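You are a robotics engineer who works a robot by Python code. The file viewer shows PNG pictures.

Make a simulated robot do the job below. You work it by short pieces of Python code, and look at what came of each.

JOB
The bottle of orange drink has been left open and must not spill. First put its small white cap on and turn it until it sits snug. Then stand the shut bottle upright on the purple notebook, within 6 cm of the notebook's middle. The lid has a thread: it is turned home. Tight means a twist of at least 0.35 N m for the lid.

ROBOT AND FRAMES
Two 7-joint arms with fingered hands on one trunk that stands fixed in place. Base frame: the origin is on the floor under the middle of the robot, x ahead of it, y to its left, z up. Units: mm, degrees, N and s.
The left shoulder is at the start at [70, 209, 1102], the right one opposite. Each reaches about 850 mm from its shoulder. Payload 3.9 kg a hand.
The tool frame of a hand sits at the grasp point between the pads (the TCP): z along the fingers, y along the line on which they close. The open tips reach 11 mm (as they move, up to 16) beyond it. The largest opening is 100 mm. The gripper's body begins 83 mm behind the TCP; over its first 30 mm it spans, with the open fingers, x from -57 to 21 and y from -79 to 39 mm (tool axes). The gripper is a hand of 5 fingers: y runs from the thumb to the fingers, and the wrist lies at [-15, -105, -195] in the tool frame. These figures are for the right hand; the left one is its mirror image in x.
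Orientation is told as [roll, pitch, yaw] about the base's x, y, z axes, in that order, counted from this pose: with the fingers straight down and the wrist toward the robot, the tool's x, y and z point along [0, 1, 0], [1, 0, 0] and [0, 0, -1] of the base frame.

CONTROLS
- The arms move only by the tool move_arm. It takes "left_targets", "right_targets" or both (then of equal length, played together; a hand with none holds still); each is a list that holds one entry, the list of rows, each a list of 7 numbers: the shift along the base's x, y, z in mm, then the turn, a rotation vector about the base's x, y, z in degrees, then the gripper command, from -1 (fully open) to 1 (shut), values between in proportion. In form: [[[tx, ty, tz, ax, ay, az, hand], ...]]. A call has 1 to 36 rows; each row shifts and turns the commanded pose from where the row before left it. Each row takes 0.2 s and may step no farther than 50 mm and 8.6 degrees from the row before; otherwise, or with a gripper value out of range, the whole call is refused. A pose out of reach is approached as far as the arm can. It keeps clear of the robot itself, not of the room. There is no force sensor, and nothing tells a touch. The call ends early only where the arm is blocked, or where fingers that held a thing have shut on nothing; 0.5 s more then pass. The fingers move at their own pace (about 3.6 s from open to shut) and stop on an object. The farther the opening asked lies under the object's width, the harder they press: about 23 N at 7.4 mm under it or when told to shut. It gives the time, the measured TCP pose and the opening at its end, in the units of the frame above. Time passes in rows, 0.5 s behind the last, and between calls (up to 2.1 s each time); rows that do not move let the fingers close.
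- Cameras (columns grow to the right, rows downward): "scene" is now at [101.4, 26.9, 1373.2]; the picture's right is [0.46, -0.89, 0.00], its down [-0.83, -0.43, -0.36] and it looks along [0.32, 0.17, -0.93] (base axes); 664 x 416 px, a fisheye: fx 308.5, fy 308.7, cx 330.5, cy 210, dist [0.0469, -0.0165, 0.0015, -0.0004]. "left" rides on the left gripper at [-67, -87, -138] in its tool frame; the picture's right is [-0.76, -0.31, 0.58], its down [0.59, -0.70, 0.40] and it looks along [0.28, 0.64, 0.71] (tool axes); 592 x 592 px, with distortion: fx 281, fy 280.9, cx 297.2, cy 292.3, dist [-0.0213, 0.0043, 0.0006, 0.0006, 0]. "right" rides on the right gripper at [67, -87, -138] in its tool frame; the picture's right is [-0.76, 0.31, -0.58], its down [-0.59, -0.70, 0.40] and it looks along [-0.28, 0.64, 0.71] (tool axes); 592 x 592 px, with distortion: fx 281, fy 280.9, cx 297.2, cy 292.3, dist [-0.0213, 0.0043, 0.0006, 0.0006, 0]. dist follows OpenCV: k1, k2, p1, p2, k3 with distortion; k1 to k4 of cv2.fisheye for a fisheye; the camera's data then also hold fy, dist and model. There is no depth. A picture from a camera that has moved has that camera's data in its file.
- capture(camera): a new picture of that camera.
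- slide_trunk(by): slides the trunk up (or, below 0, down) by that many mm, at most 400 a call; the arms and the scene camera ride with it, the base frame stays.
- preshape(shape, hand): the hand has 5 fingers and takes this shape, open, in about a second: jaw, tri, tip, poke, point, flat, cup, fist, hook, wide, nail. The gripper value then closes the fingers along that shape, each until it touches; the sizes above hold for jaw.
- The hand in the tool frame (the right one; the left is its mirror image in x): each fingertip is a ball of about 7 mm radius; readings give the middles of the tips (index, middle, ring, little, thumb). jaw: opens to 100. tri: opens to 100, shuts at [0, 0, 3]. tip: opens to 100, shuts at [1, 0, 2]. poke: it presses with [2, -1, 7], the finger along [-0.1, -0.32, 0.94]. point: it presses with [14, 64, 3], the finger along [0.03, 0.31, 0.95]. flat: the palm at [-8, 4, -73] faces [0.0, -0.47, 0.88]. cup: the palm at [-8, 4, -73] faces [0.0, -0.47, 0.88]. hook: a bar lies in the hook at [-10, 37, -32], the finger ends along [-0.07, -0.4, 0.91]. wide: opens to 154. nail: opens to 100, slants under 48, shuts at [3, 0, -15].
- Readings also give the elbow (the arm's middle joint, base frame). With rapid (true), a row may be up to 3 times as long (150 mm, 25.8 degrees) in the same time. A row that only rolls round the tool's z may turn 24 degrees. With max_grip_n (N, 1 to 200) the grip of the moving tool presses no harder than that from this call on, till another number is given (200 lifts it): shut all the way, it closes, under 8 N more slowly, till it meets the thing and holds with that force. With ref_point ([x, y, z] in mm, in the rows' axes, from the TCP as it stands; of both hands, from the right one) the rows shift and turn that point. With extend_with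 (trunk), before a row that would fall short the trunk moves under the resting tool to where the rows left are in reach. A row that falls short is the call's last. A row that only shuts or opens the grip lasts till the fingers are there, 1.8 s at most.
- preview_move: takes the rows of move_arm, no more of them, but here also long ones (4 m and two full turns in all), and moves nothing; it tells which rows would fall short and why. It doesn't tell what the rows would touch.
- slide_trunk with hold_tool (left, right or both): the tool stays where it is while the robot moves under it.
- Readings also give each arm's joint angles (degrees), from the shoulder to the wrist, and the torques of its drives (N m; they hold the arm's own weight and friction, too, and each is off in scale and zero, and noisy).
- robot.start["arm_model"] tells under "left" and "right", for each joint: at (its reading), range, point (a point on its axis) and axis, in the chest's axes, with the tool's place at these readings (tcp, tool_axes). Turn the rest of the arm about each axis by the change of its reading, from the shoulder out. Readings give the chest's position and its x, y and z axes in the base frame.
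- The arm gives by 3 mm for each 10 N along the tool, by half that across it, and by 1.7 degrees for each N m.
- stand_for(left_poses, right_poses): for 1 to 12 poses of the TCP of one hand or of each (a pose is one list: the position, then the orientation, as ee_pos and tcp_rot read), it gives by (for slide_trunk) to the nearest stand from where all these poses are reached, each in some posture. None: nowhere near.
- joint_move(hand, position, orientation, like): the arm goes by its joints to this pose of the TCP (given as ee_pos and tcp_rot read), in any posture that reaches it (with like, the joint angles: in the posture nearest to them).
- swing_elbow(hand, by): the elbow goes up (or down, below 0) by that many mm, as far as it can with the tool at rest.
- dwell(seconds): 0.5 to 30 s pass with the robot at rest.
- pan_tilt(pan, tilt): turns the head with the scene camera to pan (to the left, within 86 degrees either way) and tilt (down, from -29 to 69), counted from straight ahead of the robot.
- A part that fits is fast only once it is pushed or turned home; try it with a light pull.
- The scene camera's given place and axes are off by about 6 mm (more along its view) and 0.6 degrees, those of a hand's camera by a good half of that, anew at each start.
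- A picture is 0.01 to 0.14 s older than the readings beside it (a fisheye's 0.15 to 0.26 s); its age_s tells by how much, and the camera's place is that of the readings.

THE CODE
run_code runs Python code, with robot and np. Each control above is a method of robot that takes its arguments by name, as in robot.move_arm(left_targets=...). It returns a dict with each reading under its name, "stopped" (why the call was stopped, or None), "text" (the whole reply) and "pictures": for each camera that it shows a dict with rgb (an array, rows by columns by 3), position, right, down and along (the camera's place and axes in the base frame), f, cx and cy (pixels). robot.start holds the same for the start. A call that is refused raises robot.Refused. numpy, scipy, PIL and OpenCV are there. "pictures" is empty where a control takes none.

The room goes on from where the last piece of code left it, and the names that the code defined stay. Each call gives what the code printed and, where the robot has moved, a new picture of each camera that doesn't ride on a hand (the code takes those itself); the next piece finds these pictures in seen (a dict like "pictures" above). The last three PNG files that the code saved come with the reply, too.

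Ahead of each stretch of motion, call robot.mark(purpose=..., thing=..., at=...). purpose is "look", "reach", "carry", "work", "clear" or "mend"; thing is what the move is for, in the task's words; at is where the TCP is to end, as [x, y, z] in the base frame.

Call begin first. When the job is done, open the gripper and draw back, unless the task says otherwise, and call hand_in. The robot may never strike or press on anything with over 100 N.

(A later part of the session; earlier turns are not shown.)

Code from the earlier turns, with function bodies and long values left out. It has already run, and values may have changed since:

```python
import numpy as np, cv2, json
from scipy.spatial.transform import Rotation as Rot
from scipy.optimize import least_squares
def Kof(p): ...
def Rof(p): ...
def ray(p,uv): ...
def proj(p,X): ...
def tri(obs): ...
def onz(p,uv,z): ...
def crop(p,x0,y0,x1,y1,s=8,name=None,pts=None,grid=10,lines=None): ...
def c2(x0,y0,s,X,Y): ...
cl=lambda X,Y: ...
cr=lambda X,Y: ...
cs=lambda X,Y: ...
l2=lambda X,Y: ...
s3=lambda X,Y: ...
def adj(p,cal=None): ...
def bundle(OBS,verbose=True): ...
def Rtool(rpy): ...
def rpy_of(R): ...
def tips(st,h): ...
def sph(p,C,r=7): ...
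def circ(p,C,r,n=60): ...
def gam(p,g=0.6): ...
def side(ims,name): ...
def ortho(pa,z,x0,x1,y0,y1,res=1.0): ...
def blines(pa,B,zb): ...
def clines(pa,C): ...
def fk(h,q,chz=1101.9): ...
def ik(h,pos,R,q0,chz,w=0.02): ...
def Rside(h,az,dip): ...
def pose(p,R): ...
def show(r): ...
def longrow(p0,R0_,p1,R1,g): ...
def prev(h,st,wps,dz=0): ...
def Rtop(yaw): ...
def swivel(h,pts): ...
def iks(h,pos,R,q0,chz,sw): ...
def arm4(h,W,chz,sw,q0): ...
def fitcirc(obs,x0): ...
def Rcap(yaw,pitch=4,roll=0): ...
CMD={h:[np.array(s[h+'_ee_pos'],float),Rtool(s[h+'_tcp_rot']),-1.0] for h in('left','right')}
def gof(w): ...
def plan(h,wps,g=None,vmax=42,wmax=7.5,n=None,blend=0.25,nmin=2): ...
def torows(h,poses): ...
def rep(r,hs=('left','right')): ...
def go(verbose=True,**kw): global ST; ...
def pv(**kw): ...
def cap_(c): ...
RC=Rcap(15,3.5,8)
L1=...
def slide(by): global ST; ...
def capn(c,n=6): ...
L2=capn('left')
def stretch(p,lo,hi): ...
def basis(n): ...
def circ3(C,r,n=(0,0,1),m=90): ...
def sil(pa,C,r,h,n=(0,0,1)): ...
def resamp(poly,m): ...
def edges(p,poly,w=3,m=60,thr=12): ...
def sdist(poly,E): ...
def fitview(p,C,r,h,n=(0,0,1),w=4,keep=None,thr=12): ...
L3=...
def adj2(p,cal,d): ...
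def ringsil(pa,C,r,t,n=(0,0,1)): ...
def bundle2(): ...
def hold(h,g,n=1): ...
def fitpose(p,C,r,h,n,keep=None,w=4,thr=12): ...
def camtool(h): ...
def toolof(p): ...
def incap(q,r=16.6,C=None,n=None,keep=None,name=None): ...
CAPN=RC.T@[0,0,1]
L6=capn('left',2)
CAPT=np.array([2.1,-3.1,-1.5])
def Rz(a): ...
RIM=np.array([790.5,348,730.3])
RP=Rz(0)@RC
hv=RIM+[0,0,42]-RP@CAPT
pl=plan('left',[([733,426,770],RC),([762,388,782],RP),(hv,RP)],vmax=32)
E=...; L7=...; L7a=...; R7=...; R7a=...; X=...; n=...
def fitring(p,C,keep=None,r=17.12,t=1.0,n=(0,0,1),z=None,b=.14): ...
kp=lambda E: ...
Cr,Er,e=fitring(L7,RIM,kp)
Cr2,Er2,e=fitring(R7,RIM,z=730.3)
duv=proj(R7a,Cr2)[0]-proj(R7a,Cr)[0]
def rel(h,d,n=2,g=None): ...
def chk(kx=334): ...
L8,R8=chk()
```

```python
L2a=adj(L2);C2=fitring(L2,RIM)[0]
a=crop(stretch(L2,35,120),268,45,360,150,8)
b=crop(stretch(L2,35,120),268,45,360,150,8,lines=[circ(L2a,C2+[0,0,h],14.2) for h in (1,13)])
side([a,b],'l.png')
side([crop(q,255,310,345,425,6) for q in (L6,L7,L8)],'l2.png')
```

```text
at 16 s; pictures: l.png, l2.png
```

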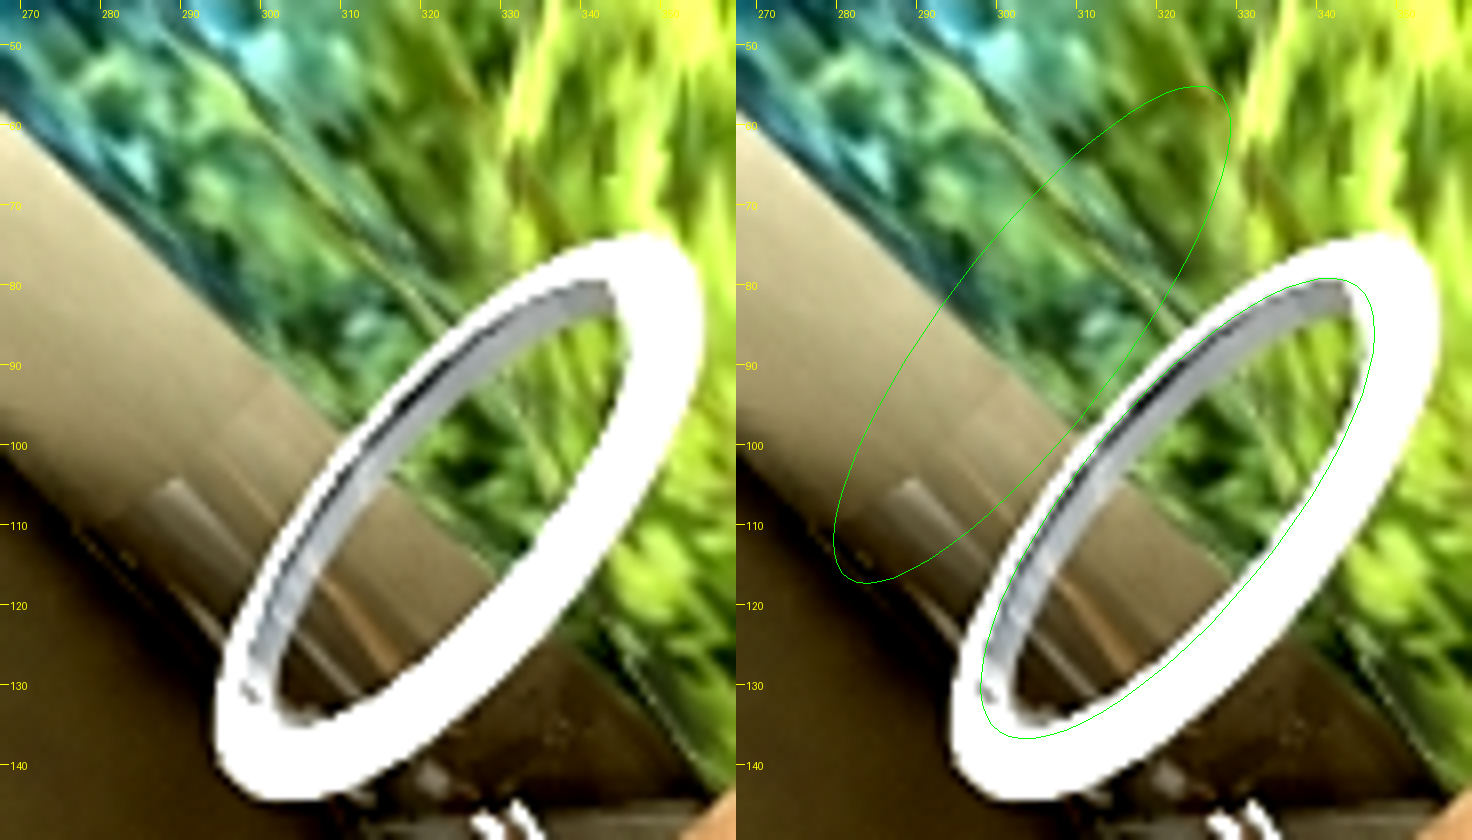

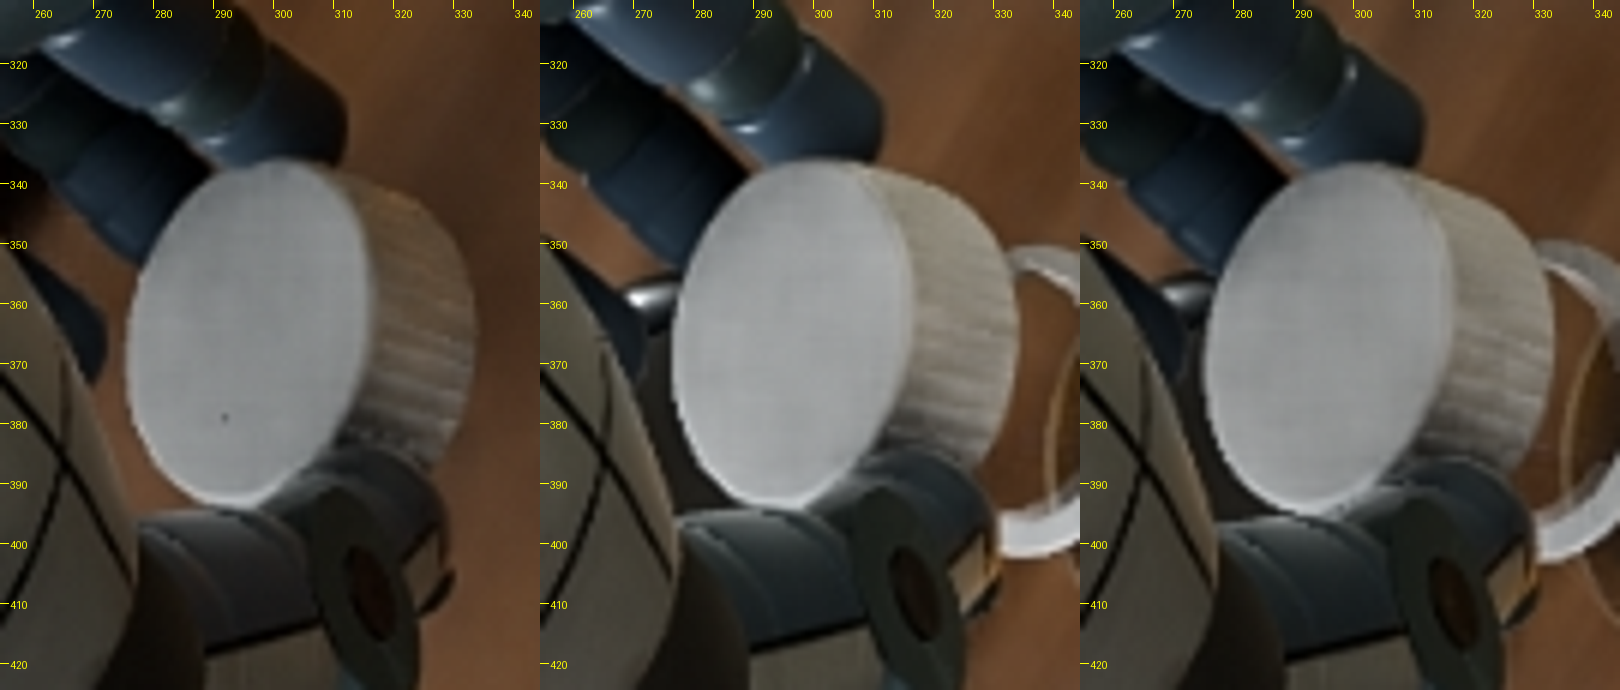

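```python
go(left=rel('left',[-0.5,0.2,-4],2));L9,R9=chk()
```

```text
t 16.5 stopped None chest [-0.9, -0.8, 903.3]
left
  ee_pos=[793.4, 346.5, 759.1]
  tcp_rot=[7.9, -3.6, 15.2]
  opening=24.4
  elbow=[356.5, 221.2, 937.7]
  joint angles=[99.1, -2.9, -67.6, 23.8, -133.8, 57.1, 160.3]
  joint torques=[19.09, -0.1, -3.13, -1.72, -0.06, -0.23, -0.05]
  fingertips=[[-5.9, 17.6, 4.1], [11.0, 18.1, 2.8], [27.5, 9.0, 0.5], [42.0, 10.7, -11.0], [0.7, -24.7, 1.7]]
  cmd [794.  349.4 756.7] [ 8.  -3.5 15. ]
 ! left joints allow a turn about the tool's z of: [10.0, -10.0]
cap top [790.  348.8 763.5] n [0.062 0.029 0.998] err 0.11 85 | tool [792.9 348.7 759.4] in tool [ 1.4 -2.5 -4.1] [ 0.148  0.13  -0.98 ]
ring [788.7 349.4 730.5] 0.14 42 cap mid - ring [ 0.8 -0.8 25.5]
at 16 s; pictures: scene, l.png
```

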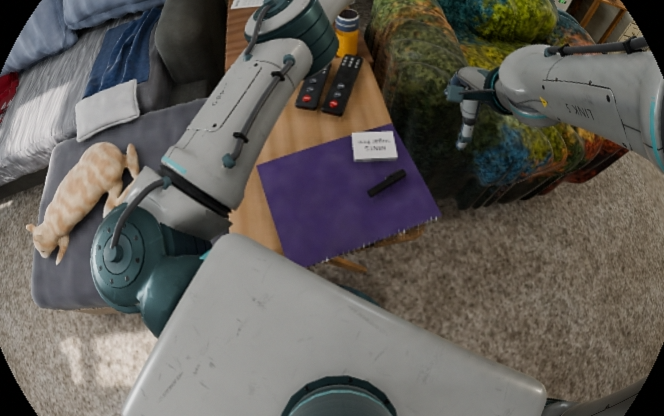

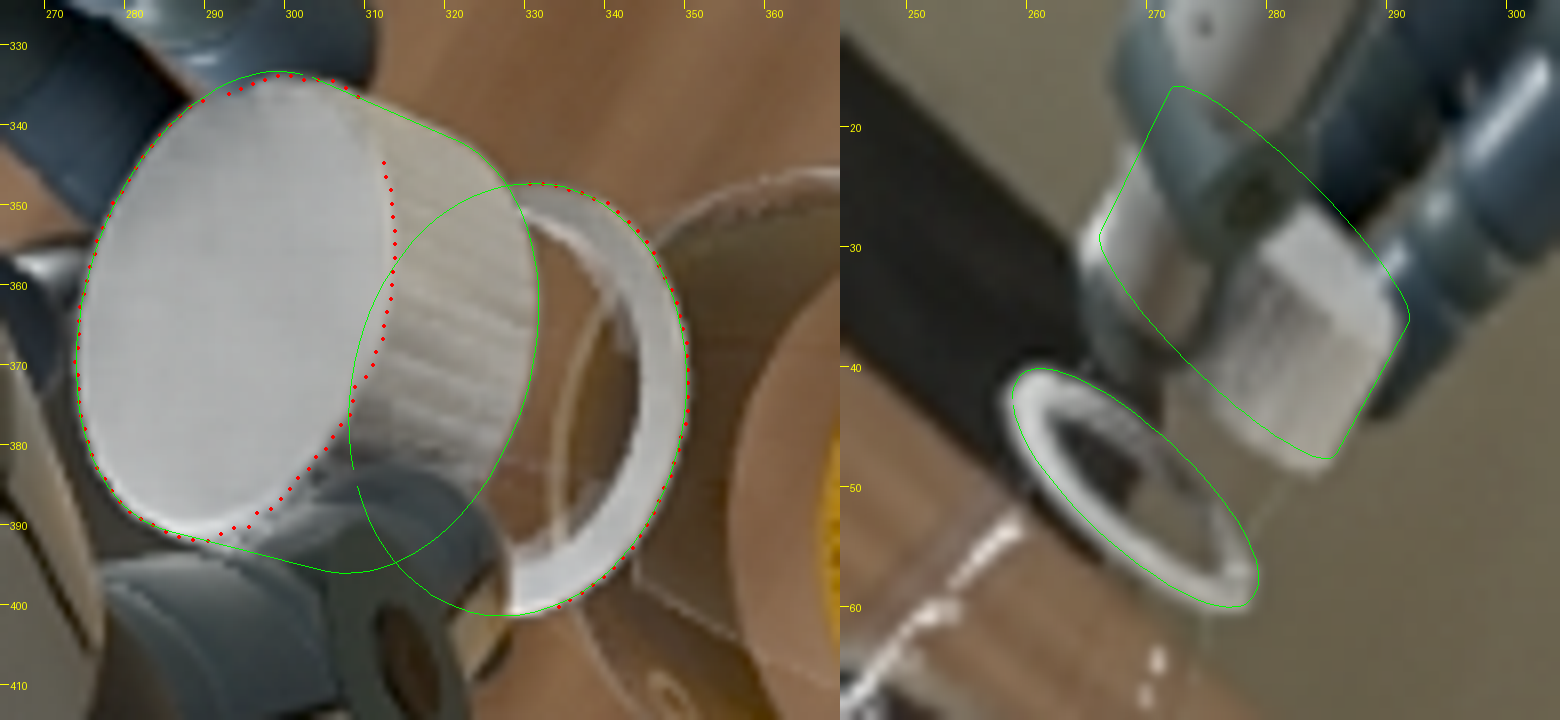

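```python
def capedges(q,X,n,r=16.67,h=15.2):
    qa=adj(q)
    Es=edges(q,sil(qa,X,r,h,n),2,m=120,thr=8);Et=edges(q,sil(qa,X,r,.01,n),1.5,m=90,thr=6)
    c=proj(qa,X)[0];a=lambda E:np.degrees(np.arctan2(E[:,1]-c[1],E[:,0]-c[0]))
    A=a(Es);Es=Es[(A>105)|(A<-112)|((A>-70)&(A<-36))|((A>-8)&(A<28))]
    A=a(Et);Et=Et[(A>-20)&(A<55)]
    return Es,Et
def rcal(w,Cr):
    wa=adj(w);C,E,e=fitring(w,Cr2,lambda E:(E[:,1]-E[:,0]*0.9>-199)|(E[:,1]>53),z=730.3);return proj(wa,C)[0]-proj(wa,Cr)[0]
def prep(q,w):
    o,R=toolof(q);X,n,E,e=fitpose(q,o+R@CAPT,16.67,.01,R@CAPN);qa=adj(q);wa=adj(w);hull=sil(qa,X,17,15.3,n)
    Cr,Er,e=fitring(q,RIM,lambda E:(sdist(hull,E)>1.5)&(np.hypot(E[:,0]-315,E[:,1]-400)>19),z=730.5)
    duv=rcal(w,Cr);Es,Et=capedges(q,X,n)
    Ew=edges(w,sil(wa,X,16.67,15.2,n)+duv,2,m=90,thr=8);c=proj(wa,X-7.5*n)[0]+duv;A=np.degrees(np.arctan2(Ew[:,1]-c[1],Ew[:,0]-c[0]));Ew=Ew[((A>-45)&(A<-20))|((A>15)&(A<105))]
    return dict(q=q,w=w,qa=qa,wa=wa,X=X,n=n,Cr=Cr,duv=duv,Es=Es,Et=Et,Ew=Ew)
def joint(Ds,rh=None):
    N=lambda v:np.array([v[3],v[4],1])/np.linalg.norm([v[3],v[4],1])
    def f(x):
        r,h=x[:2] if rh is None else rh;o=[(x[:2]-[16.7,15.2])*.01]
        for i,D in enumerate(Ds):
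            v=x[2+5*i:7+5*i];n=N(v)
            o+=[sdist(sil(D['qa'],v[:3],r,h,n),D['Es'])-.1,sdist(sil(D['qa'],v[:3],r,.01,n),D['Et']),sdist(sil(D['wa'],v[:3],r,h,n)+D['duv'],D['Ew'])-.1]
        return np.concatenate(o)
    so=least_squares(f,np.r_[16.7,15.2,np.concatenate([np.r_[D['X'],D['n'][:2]] for D in Ds])],loss='cauchy',f_scale=.25,x_scale='jac');x=so.x;r,h=x[:2] if rh is None else rh
    print('r,h',round(r,2),round(h,2),'res',np.median(np.abs(so.fun)).round(2))
    for i,D in enumerate(Ds):
        v=x[2+5*i:7+5*i];n=N(v);D['X'],D['n']=v[:3],n;print('n',n.round(3),'bottom - ring',(v[:3]-h*n-D['Cr']).round(2),'ring uv in right',(proj(D['wa'],D['Cr'])[0]+D['duv']).round(2))
    side([crop(gam(D['q'],.7),265,325,370,415,8,pts=np.r_[D['Es'],D['Et']],lines=[sil(D['qa'],D['X'],r,h,n),ringsil(D['qa'],D['Cr'],17.1,1)]),crop(gam(D['w'],.7),245,10,305,70,12,pts=D['Ew'],lines=[sil(D['wa'],D['X'],r,h,n)+D['duv'],ringsil(D['wa'],D['Cr'],17.1,1)+D['duv']])],'l.png')
    return r,h
Ds=[prep(L7,R7),prep(L8,R8),prep(L9,R9)];RH=joint(Ds)
```

```text
r,h 17.03 14.97 res 0.12
n [-0.02   0.037  0.999] bottom - ring [ 0.31 -2.2  25.43] ring uv in right [269.34  50.24]
n [0.018 0.002 1.   ] bottom - ring [ 1.48  0.76 16.8 ] ring uv in right [269.25  50.31]
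n [0.061 0.035 0.998] bottom - ring [ 1.46  0.67 16.05] ring uv in right [269.04  50.51]
at 16 s; pictures: l.png
```

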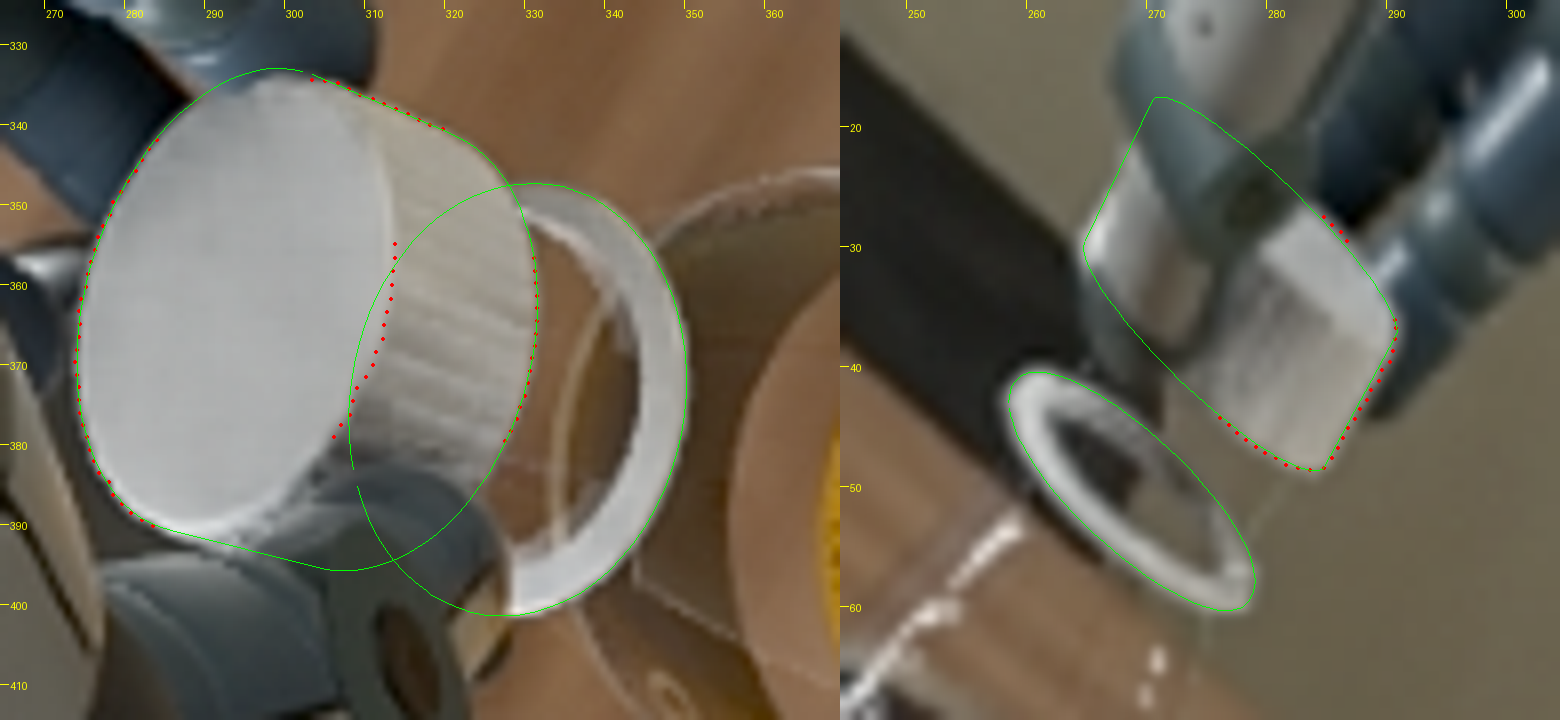

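```python
RH=(17.02,15.0)
robot.mark(purpose='mend',thing='small white cap',at=[793,348,748])
go(left=plan('left',[([793.0,348.4,762.5],RC)],n=2))
def meas():
    D=prep(capn('left',3),capn('right',4));joint([D],RH);o,R=toolof(D['q']);print('in tool',(R.T@(D['X']-o)).round(1));return D
D=meas()
```

```text
t 17.4 stopped None chest [-0.4, -0.7, 903.2]
left
  ee_pos=[791.1, 348.4, 761.3]
  tcp_rot=[7.8, -3.4, 15.2]
  opening=24.1
  elbow=[358.3, 215.9, 941.0]
  joint angles=[99.9, -4.0, -67.1, 26.2, -133.3, 56.7, 159.1]
  joint torques=[21.64, -0.28, -4.24, -2.9, -0.02, -0.57, 0.02]
  fingertips=[[-6.1, 16.5, 3.9], [12.3, 17.0, 4.2], [27.5, 9.0, 0.5], [42.0, 10.7, -11.0], [1.6, -26.3, 1.9]]
  cmd [793.  348.4 762.5] [ 8.  -3.5 15. ]
 ! left joints allow a turn about the tool's z of: [10.0, -10.0]
r,h 17.02 15.0 res 0.13
n [0.024 0.014 1.   ] bottom - ring [ 1.21  0.96 16.46] ring uv in right [268.1   49.57]
in tool [ 2.8 -2.3 -1.1]
at 17 s; pictures: scene, l.png
```

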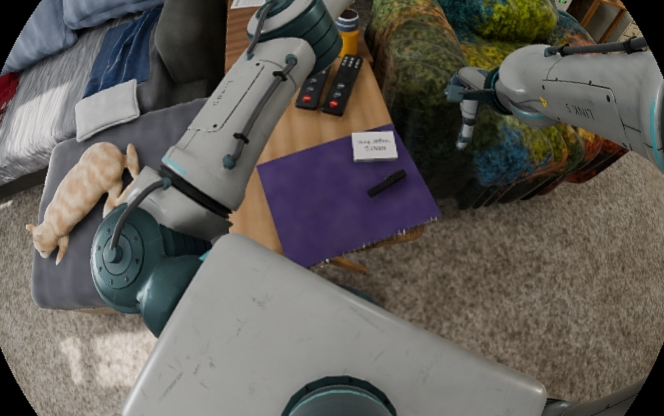

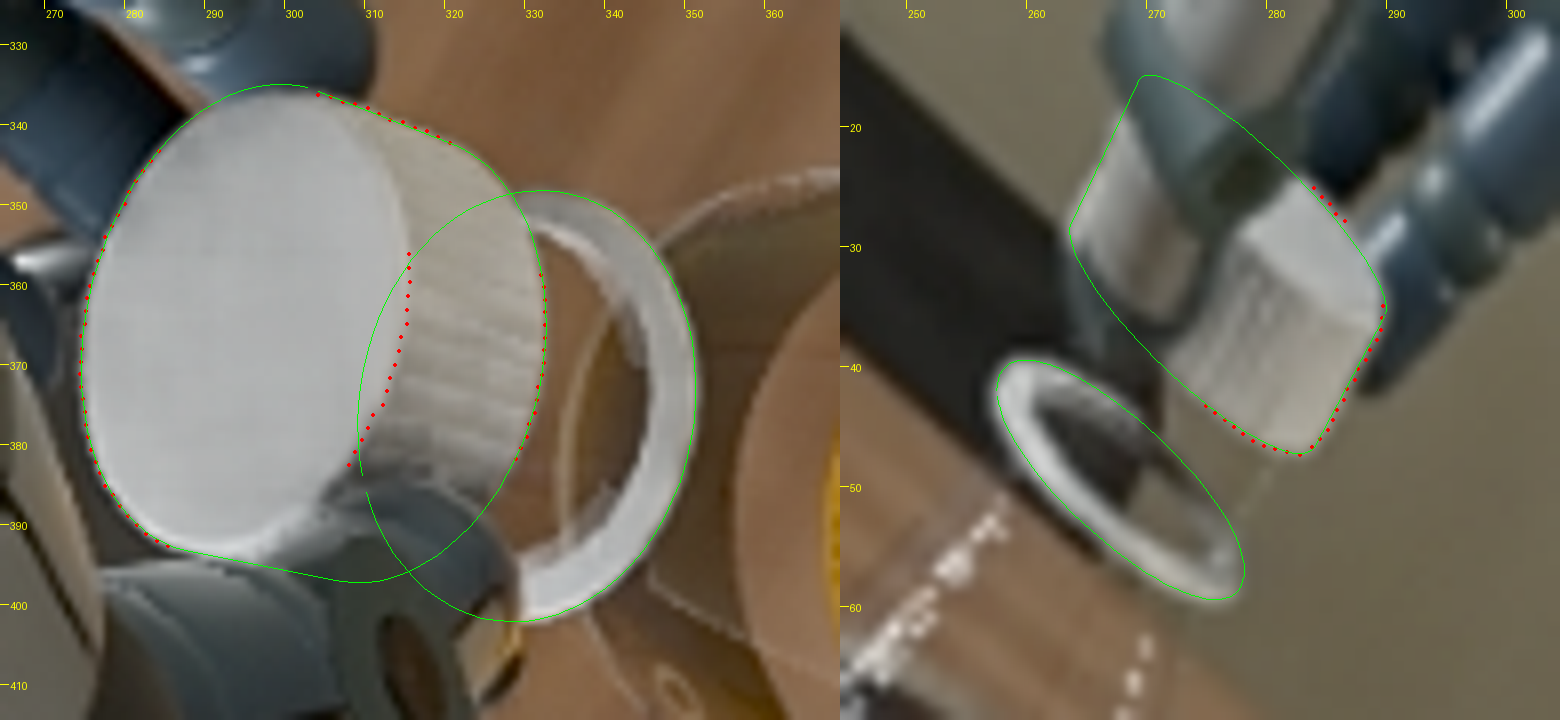

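```python
go(left=plan('left',[([793.0,348.4,766],RC)],n=2));D=meas()
```

```text
t 18.3 stopped None chest [0.8, -0.2, 901.2]
left
  ee_pos=[793.6, 347.5, 763.5]
  tcp_rot=[7.8, -3.4, 15.2]
  opening=22.8
  elbow=[357.5, 218.6, 937.9]
  joint angles=[99.7, -3.2, -67.7, 24.3, -133.8, 57.6, 159.9]
  joint torques=[22.96, -0.07, -4.19, -3.51, 0.02, -0.72, 0.02]
  fingertips=[[-6.1, 16.5, 3.9], [11.1, 17.2, 4.5], [27.5, 9.0, 0.5], [42.0, 10.7, -11.0], [1.6, -26.3, 1.9]]
  cmd [793.  348.4 766. ] [ 8.  -3.5 15. ]
 ! left joints allow a turn about the tool's z of: [10.0, -10.0]
r,h 17.02 15.0 res 0.13
n [0.001 0.004 1.   ] bottom - ring [ 1.14  1.06 19.  ] ring uv in right [269.38  50.24]
in tool [ 2.7 -2.6 -0.2]
at 18 s; pictures: scene, l.png
```

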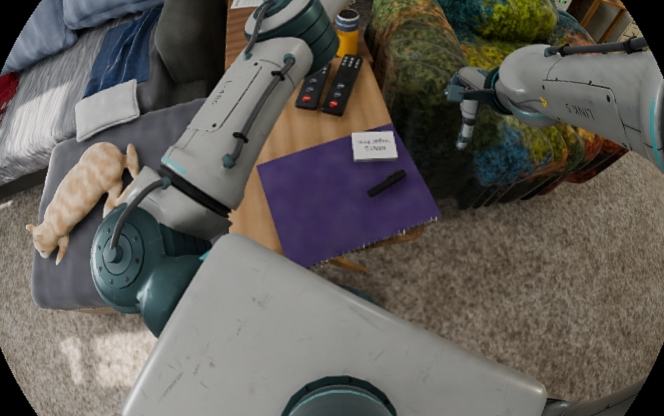

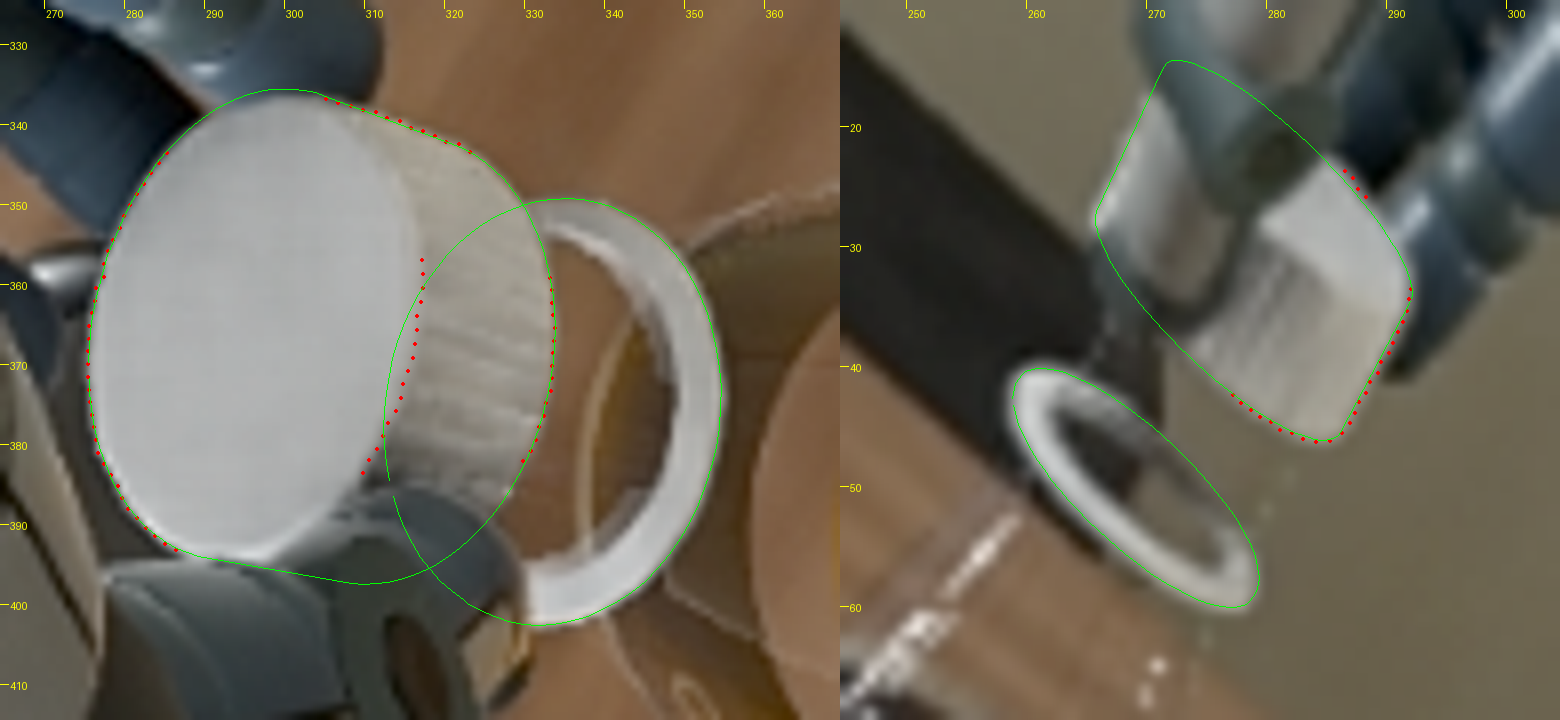

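```python
robot.mark(purpose='carry',thing='small white cap',at=[792,347,749])
go(left=rel('left',[-1.2,-1.1,-1.5],1));D=meas()
```

```text
t 19.0 stopped None chest [0.7, -0.3, 901.2]
left
  ee_pos=[792.4, 346.6, 762.9]
  tcp_rot=[7.8, -3.4, 15.2]
  opening=23.7
  elbow=[355.4, 212.8, 940.7]
  joint angles=[100.3, -4.7, -67.1, 27.2, -133.1, 56.6, 158.8]
  joint torques=[23.35, 0.11, -5.02, -3.87, -0.04, -0.57, 0.08]
  fingertips=[[-6.1, 16.5, 3.9], [11.1, 17.2, 4.5], [27.5, 9.0, 0.5], [42.0, 10.7, -11.0], [0.4, -26.5, 3.1]]
  cmd [791.8 347.3 764.5] [ 8.  -3.5 15. ]
 ! left joints allow a turn about the tool's z of: [10.0, -10.0]
r,h 17.02 15.0 res 0.12
n [ 0.004 -0.021  1.   ] bottom - ring [-1.38 -0.56 18.47] ring uv in right [269.36  50.24]
in tool [ 2.7 -3.  -0.1]
at 19 s; pictures: scene, l.png
```

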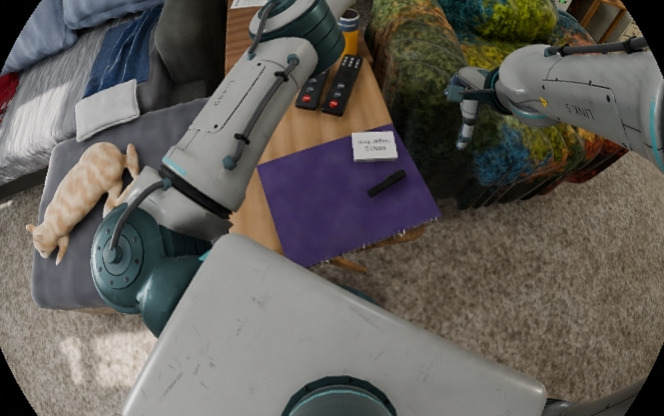

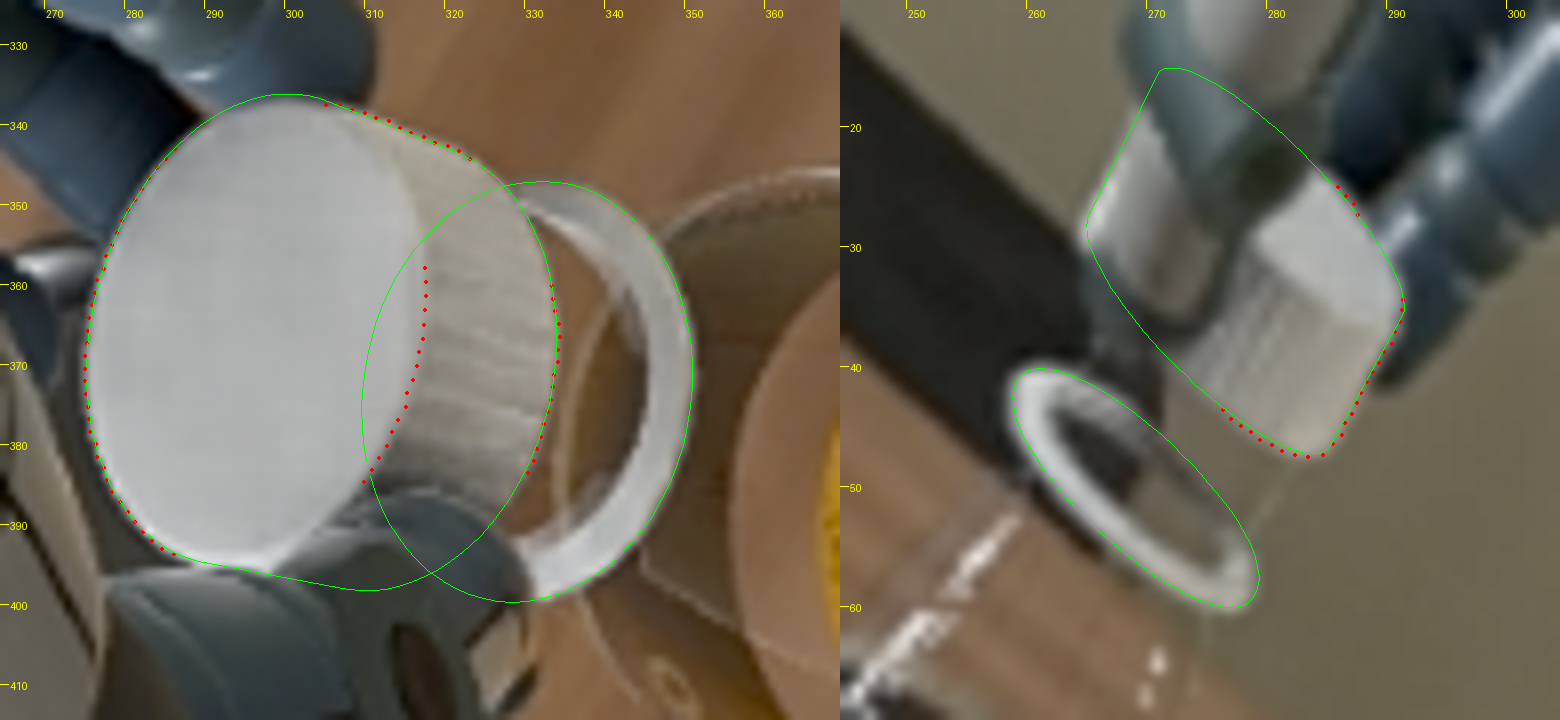

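```python
go(left=rel('left',[0.8,0.35,-0.8],2));D=meas()
```

```text
t 19.9 stopped None chest [0.6, -0.4, 901.2]
left
  ee_pos=[793.7, 344.8, 763.0]
  tcp_rot=[7.8, -3.5, 15.2]
  opening=23.7
  elbow=[355.6, 217.6, 938.5]
  joint angles=[99.8, -3.9, -67.5, 25.6, -133.5, 57.0, 159.6]
  joint torques=[23.47, -0.77, -4.05, -3.19, 0.03, -0.68, 0.04]
  fingertips=[[-6.1, 16.5, 3.9], [11.1, 17.2, 4.5], [27.5, 9.0, 0.5], [42.0, 10.7, -11.0], [0.4, -26.5, 3.1]]
  cmd [792.6 347.6 763.7] [ 8.  -3.5 15. ]
 ! left joints allow a turn about the tool's z of: [10.0, -10.0]
r,h 17.02 15.0 res 0.13
n [-0.    -0.015  1.   ] bottom - ring [ 0.13 -0.57 17.91] ring uv in right [269.24  50.26]
in tool [ 2.5 -3.  -0.5]
at 20 s; pictures: scene, l.png
```

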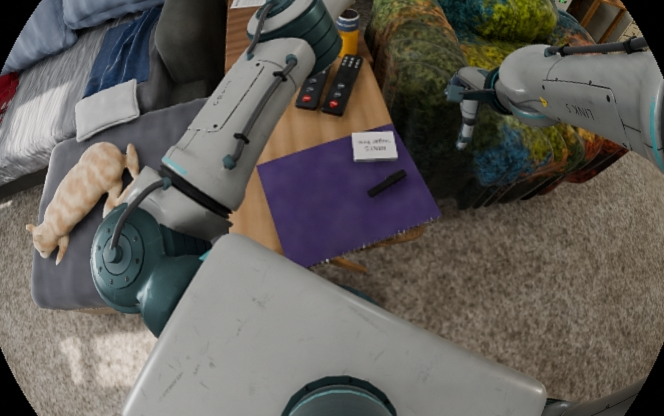

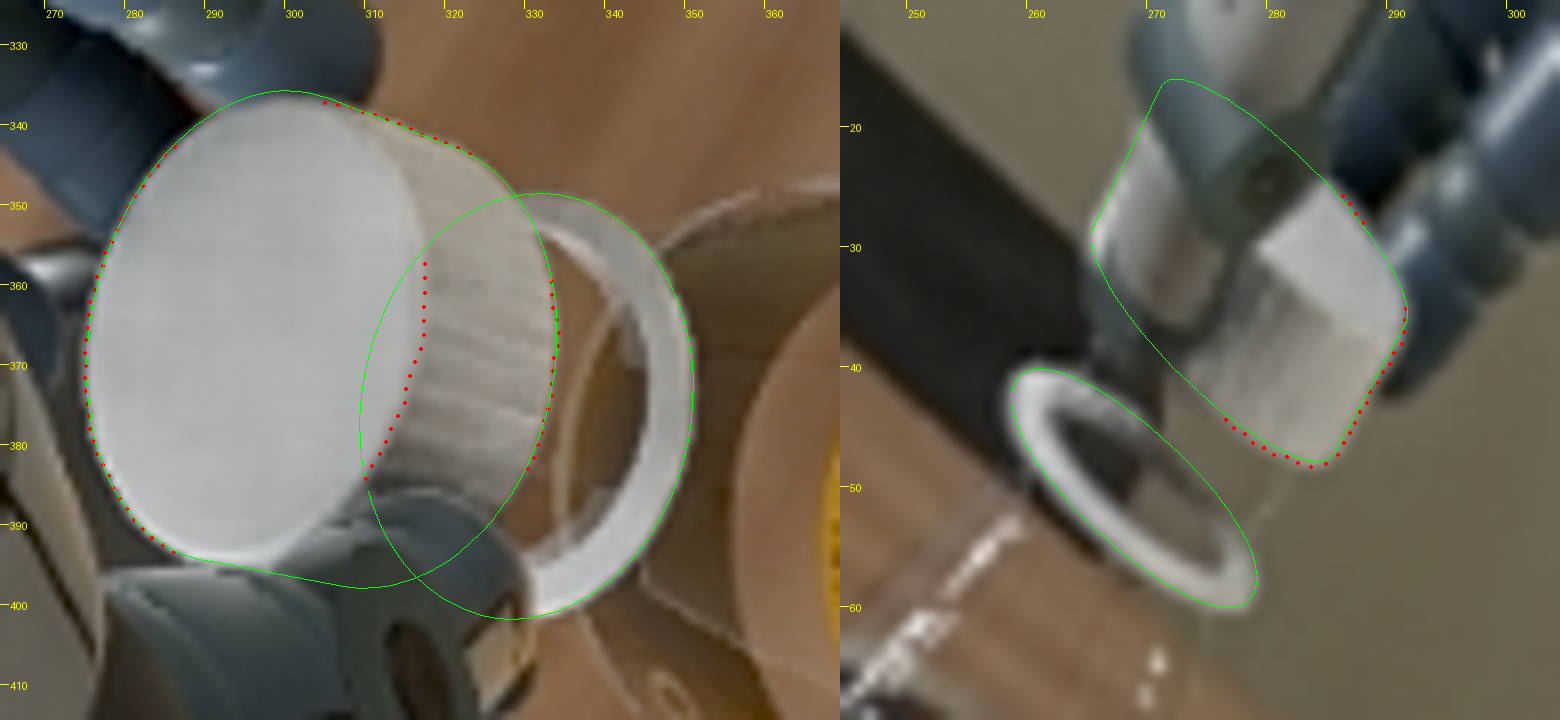

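```python
go(left=rel('left',[0,0.2,-5],3));D=meas()
```

```text
t 20.9 stopped None chest [0.7, -0.3, 901.2]
left
  ee_pos=[792.8, 346.8, 758.1]
  tcp_rot=[7.8, -3.5, 15.2]
  opening=23.6
  elbow=[356.9, 214.8, 939.8]
  joint angles=[99.6, -4.3, -67.2, 26.5, -133.0, 56.2, 159.4]
  joint torques=[23.06, -0.6, -4.12, -3.04, 0.07, -0.74, -0.03]
  fingertips=[[-6.1, 16.5, 3.9], [11.1, 17.2, 4.5], [27.5, 9.0, 0.5], [42.0, 10.7, -11.0], [0.4, -26.5, 3.1]]
  cmd [792.6 347.8 758.7] [ 8.  -3.5 15. ]
 ! left joints allow a turn about the tool's z of: [10.0, -10.0]
r,h 17.02 15.0 res 0.13
n [ 0.   -0.01  1.  ] bottom - ring [ 0.06  0.35 12.25] ring uv in right [269.41  50.35]
in tool [ 2.2 -3.3 -1.2]
at 21 s; pictures: scene, l.png
```

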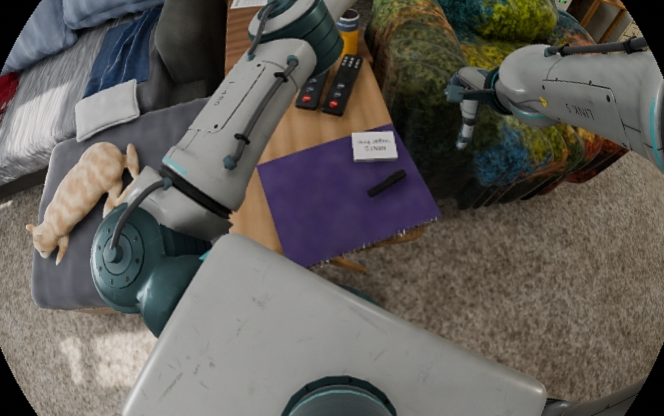

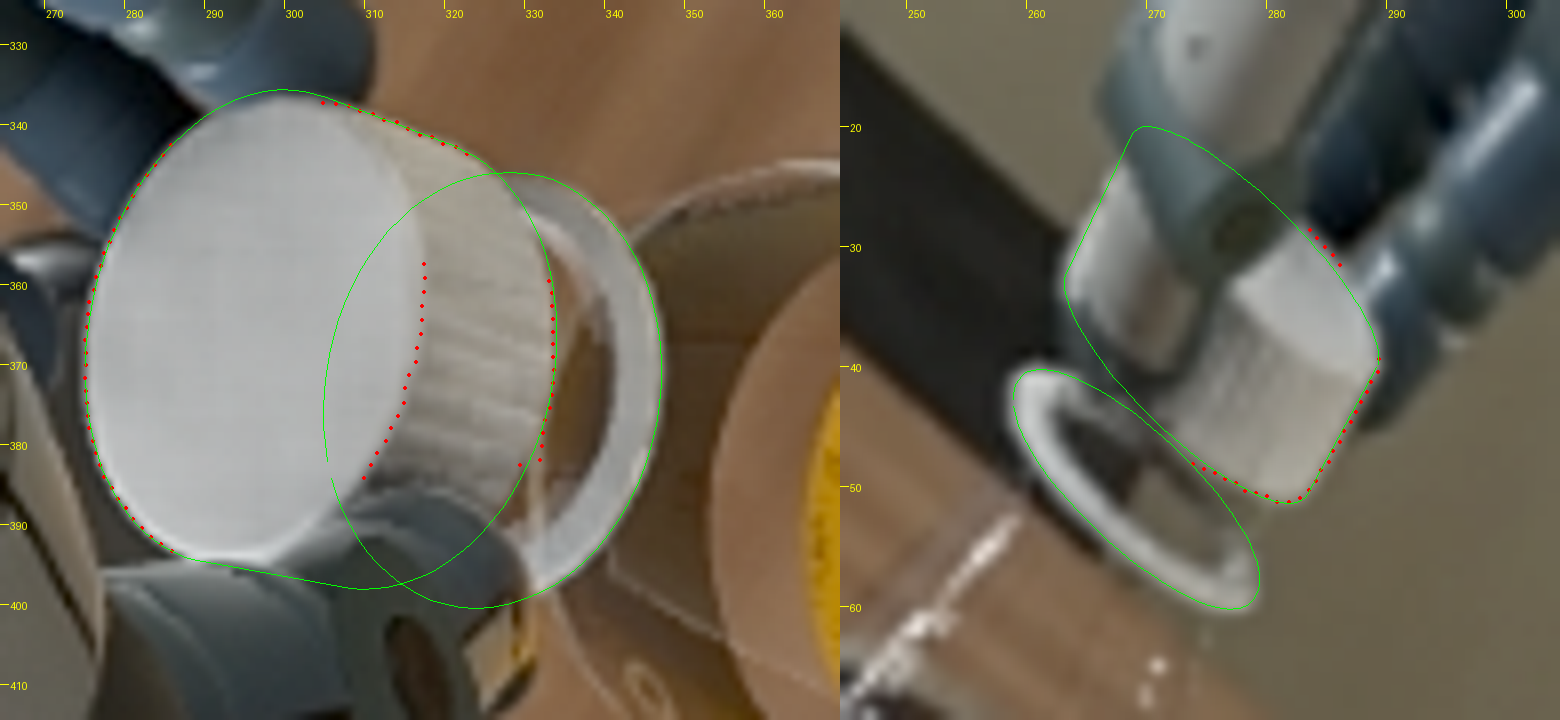

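```python
go(left=rel('left',[0,0,-8],4));D=meas()
```

```text
t 22.2 stopped None chest [0.3, -0.6, 901.3]
left
  ee_pos=[793.2, 347.2, 751.5]
  tcp_rot=[7.8, -3.5, 15.2]
  opening=24.3
  elbow=[358.7, 214.1, 936.5]
  joint angles=[99.0, -4.2, -67.2, 26.3, -132.7, 55.5, 159.6]
  joint torques=[21.29, 0.09, -3.83, -2.2, 0.01, -0.5, -0.03]
  fingertips=[[-6.1, 16.5, 3.9], [11.1, 17.2, 4.5], [27.5, 9.0, 0.5], [42.0, 10.7, -11.0], [0.6, -26.1, 3.2]]
  cmd [792.6 347.8 750.7] [ 8.  -3.5 15. ]
 ! left joints allow a turn about the tool's z of: [10.0, -10.0]
r,h 17.02 15.0 res 0.13
n [0.005 0.004 1.   ] bottom - ring [0.01 0.07 7.51] ring uv in right [269.12  50.5 ]
in tool [ 2.6 -2.9 -1.7]
at 22 s; pictures: scene, l.png
```

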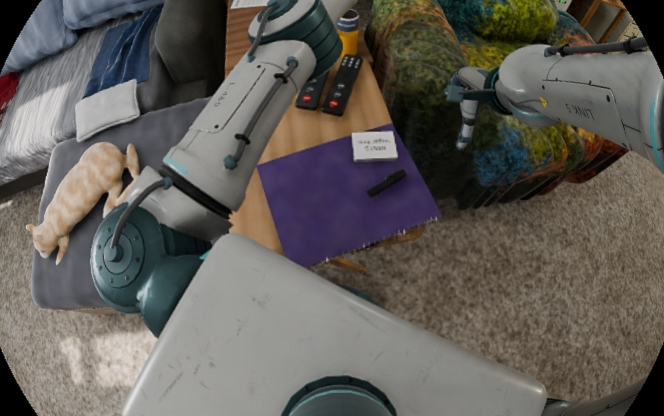

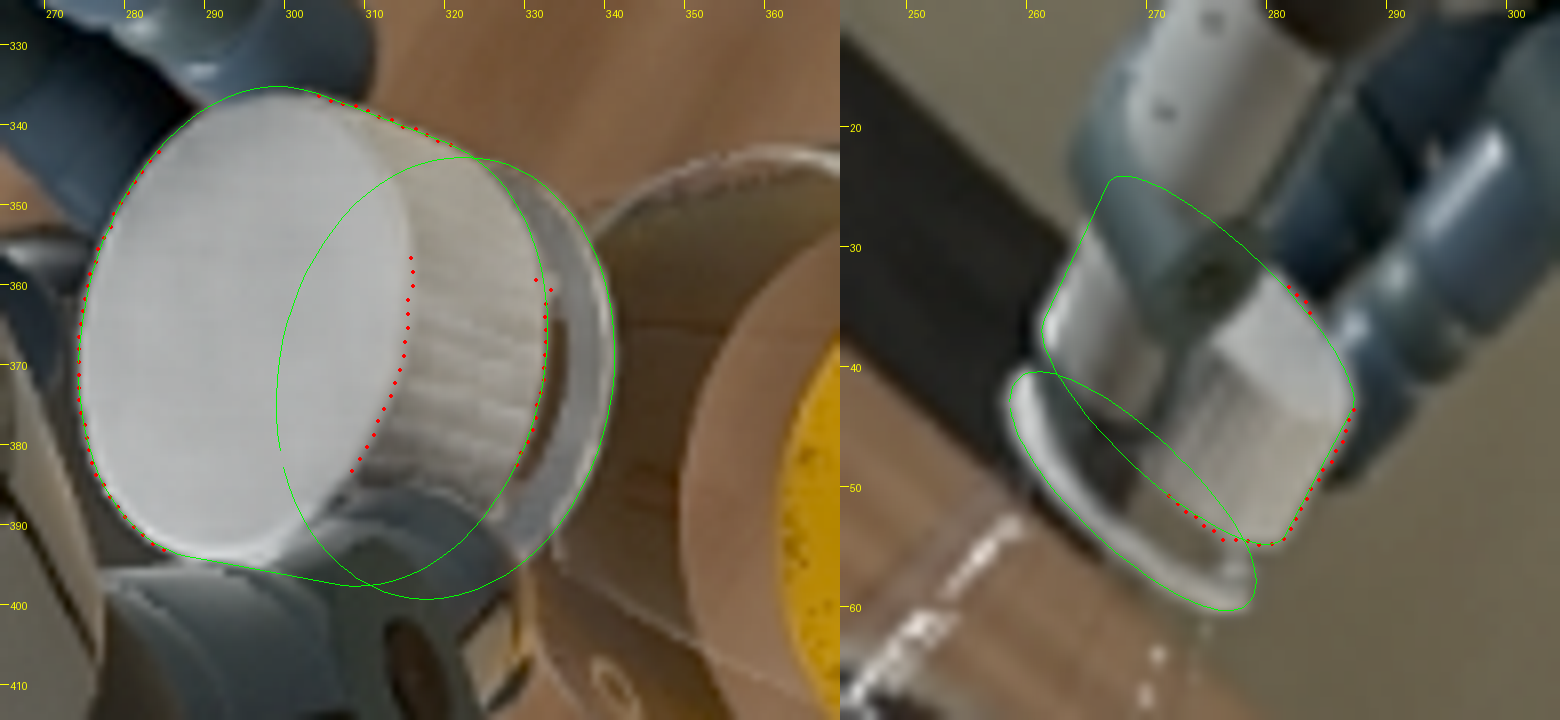

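```python
BOT=np.array([789.5,349,550.5])
PROF=[(3,31.5),(98,31.8),(112,31.8),(122,30.8),(136,27.3),(172,14.3)]
C3=fitring(L2,RIM)[0]
side([crop(gam(L2,.7),280,60,520,320,3,lines=[circ(L2a,[C3[0],C3[1],550.5+h],r) for h,r in PROF]),crop(gam(L3,.7),220,0,520,300,3,lines=[circ(adj(L3),[C3[0],C3[1],550.5+h],r) for h,r in PROF[:-1]])],'l.png')
RG=Rside('left',-50,31);zh=np.array([np.cos(np.radians(-50)),np.sin(np.radians(-50)),0])
G=BOT+[0,0,104]+3*zh
wps=[(CMD['left'][0]+[0,0,8]-8*zh,RC),(G-40*zh+[0,0,75],RG),(G-22*zh+[0,0,22],RG)]
pl=plan('left',wps,g=-1,vmax=25)
pv(left=pl)
hand=np.array([[-6,55,0],[11,57,4],[28,58,0],[43,54,-21],[0,-58,3],[8,4,-73],[-15,10,-68],[-20,30,-60],[-20,-45,-50],[-20,-25,-75],[-67,-87,-138]])
def clr(p,R):
    X=p+hand@R.T;h=X[:,2]-BOT[2];rr=np.hypot(*(X[:,:2]-BOT[:2]).T);hh=np.linspace(0,203,100);pr=np.interp(hh,[0,115,136,172,179,203],[32,32,27.5,14.5,17,17])
    return np.min(np.hypot(np.maximum(rr[:,None]-pr,0),h[:,None]-hh),1).round()
for p,R,g in pl+[(G,RG,0)]: print(p.round(),clr(p,R),(p+R@[15,-105,-195]).round())
```

```text
every row is in reach
[789. 352. 756.] [ 39.  42.  50.  60.  40.  76.  68.  64.  59.  76. 165.] [680. 310. 944.]
[786. 355. 757.] [ 37.  42.  50.  62.  42.  77.  71.  65.  60.  77. 166.] [673. 321. 945.]
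[784. 357. 754.] [ 36.  42.  50.  61.  44.  74.  70.  64.  59.  76. 165.] [662. 339. 939.]
[782. 360. 751.] [ 35.  42.  51.  62.  45.  71.  68.  63.  58.  75. 164.] [652. 356. 931.]
[780. 362. 749.] [ 35.  43.  53.  64.  46.  69.  65.  61.  58.  73. 163.] [641. 373. 921.]
[778. 364. 746.] [ 36.  44.  54.  66.  47.  68.  63.  59.  58.  72. 162.] [630. 388. 909.]
[776. 367. 743.] [ 37.  45.  56.  69.  47.  69.  62.  58.  58.  72. 162.] [619. 402. 896.]
[773. 369. 740.] [ 38.  46.  57.  72.  48.  71.  62.  59.  59.  73. 162.] [608. 414. 881.]
[771. 371. 737.] [ 41.  48.  57.  74.  49.  74.  64.  60.  61.  75. 163.] [598. 425. 865.]
[769. 374. 734.] [ 43.  50.  56.  72.  50.  78.  67.  63.  63.  77. 165.] [588. 434. 847.]
[767. 376. 731.] [ 46.  50.  54.  70.  50.  84.  72.  68.  66.  81. 167.] [578. 441. 828.]
[768. 375. 720.] [ 46.  45.  49.  64.  47.  84.  70.  66.  64.  78. 161.] [575. 441. 808.]
[772. 369. 698.] [ 36.  36.  40.  54.  37.  76.  61.  57.  57.  67. 144.] [580. 436. 786.]
[776. 365. 684.] [ 30.  31.  36.  50.  32.  67.  56.  52.  53.  63. 133.] [583. 432. 771.]
[777. 364. 676.] [ 28.  29.  35.  48.  30.  62.  53.  50.  50.  60. 128.] [584. 430. 764.]
[791. 347. 654.] [ 23.  25.  27.  34.  26.  35.  25.  25.  28.  36. 106.] [599. 413. 742.]
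at 22 s; pictures: scene, l.png
```

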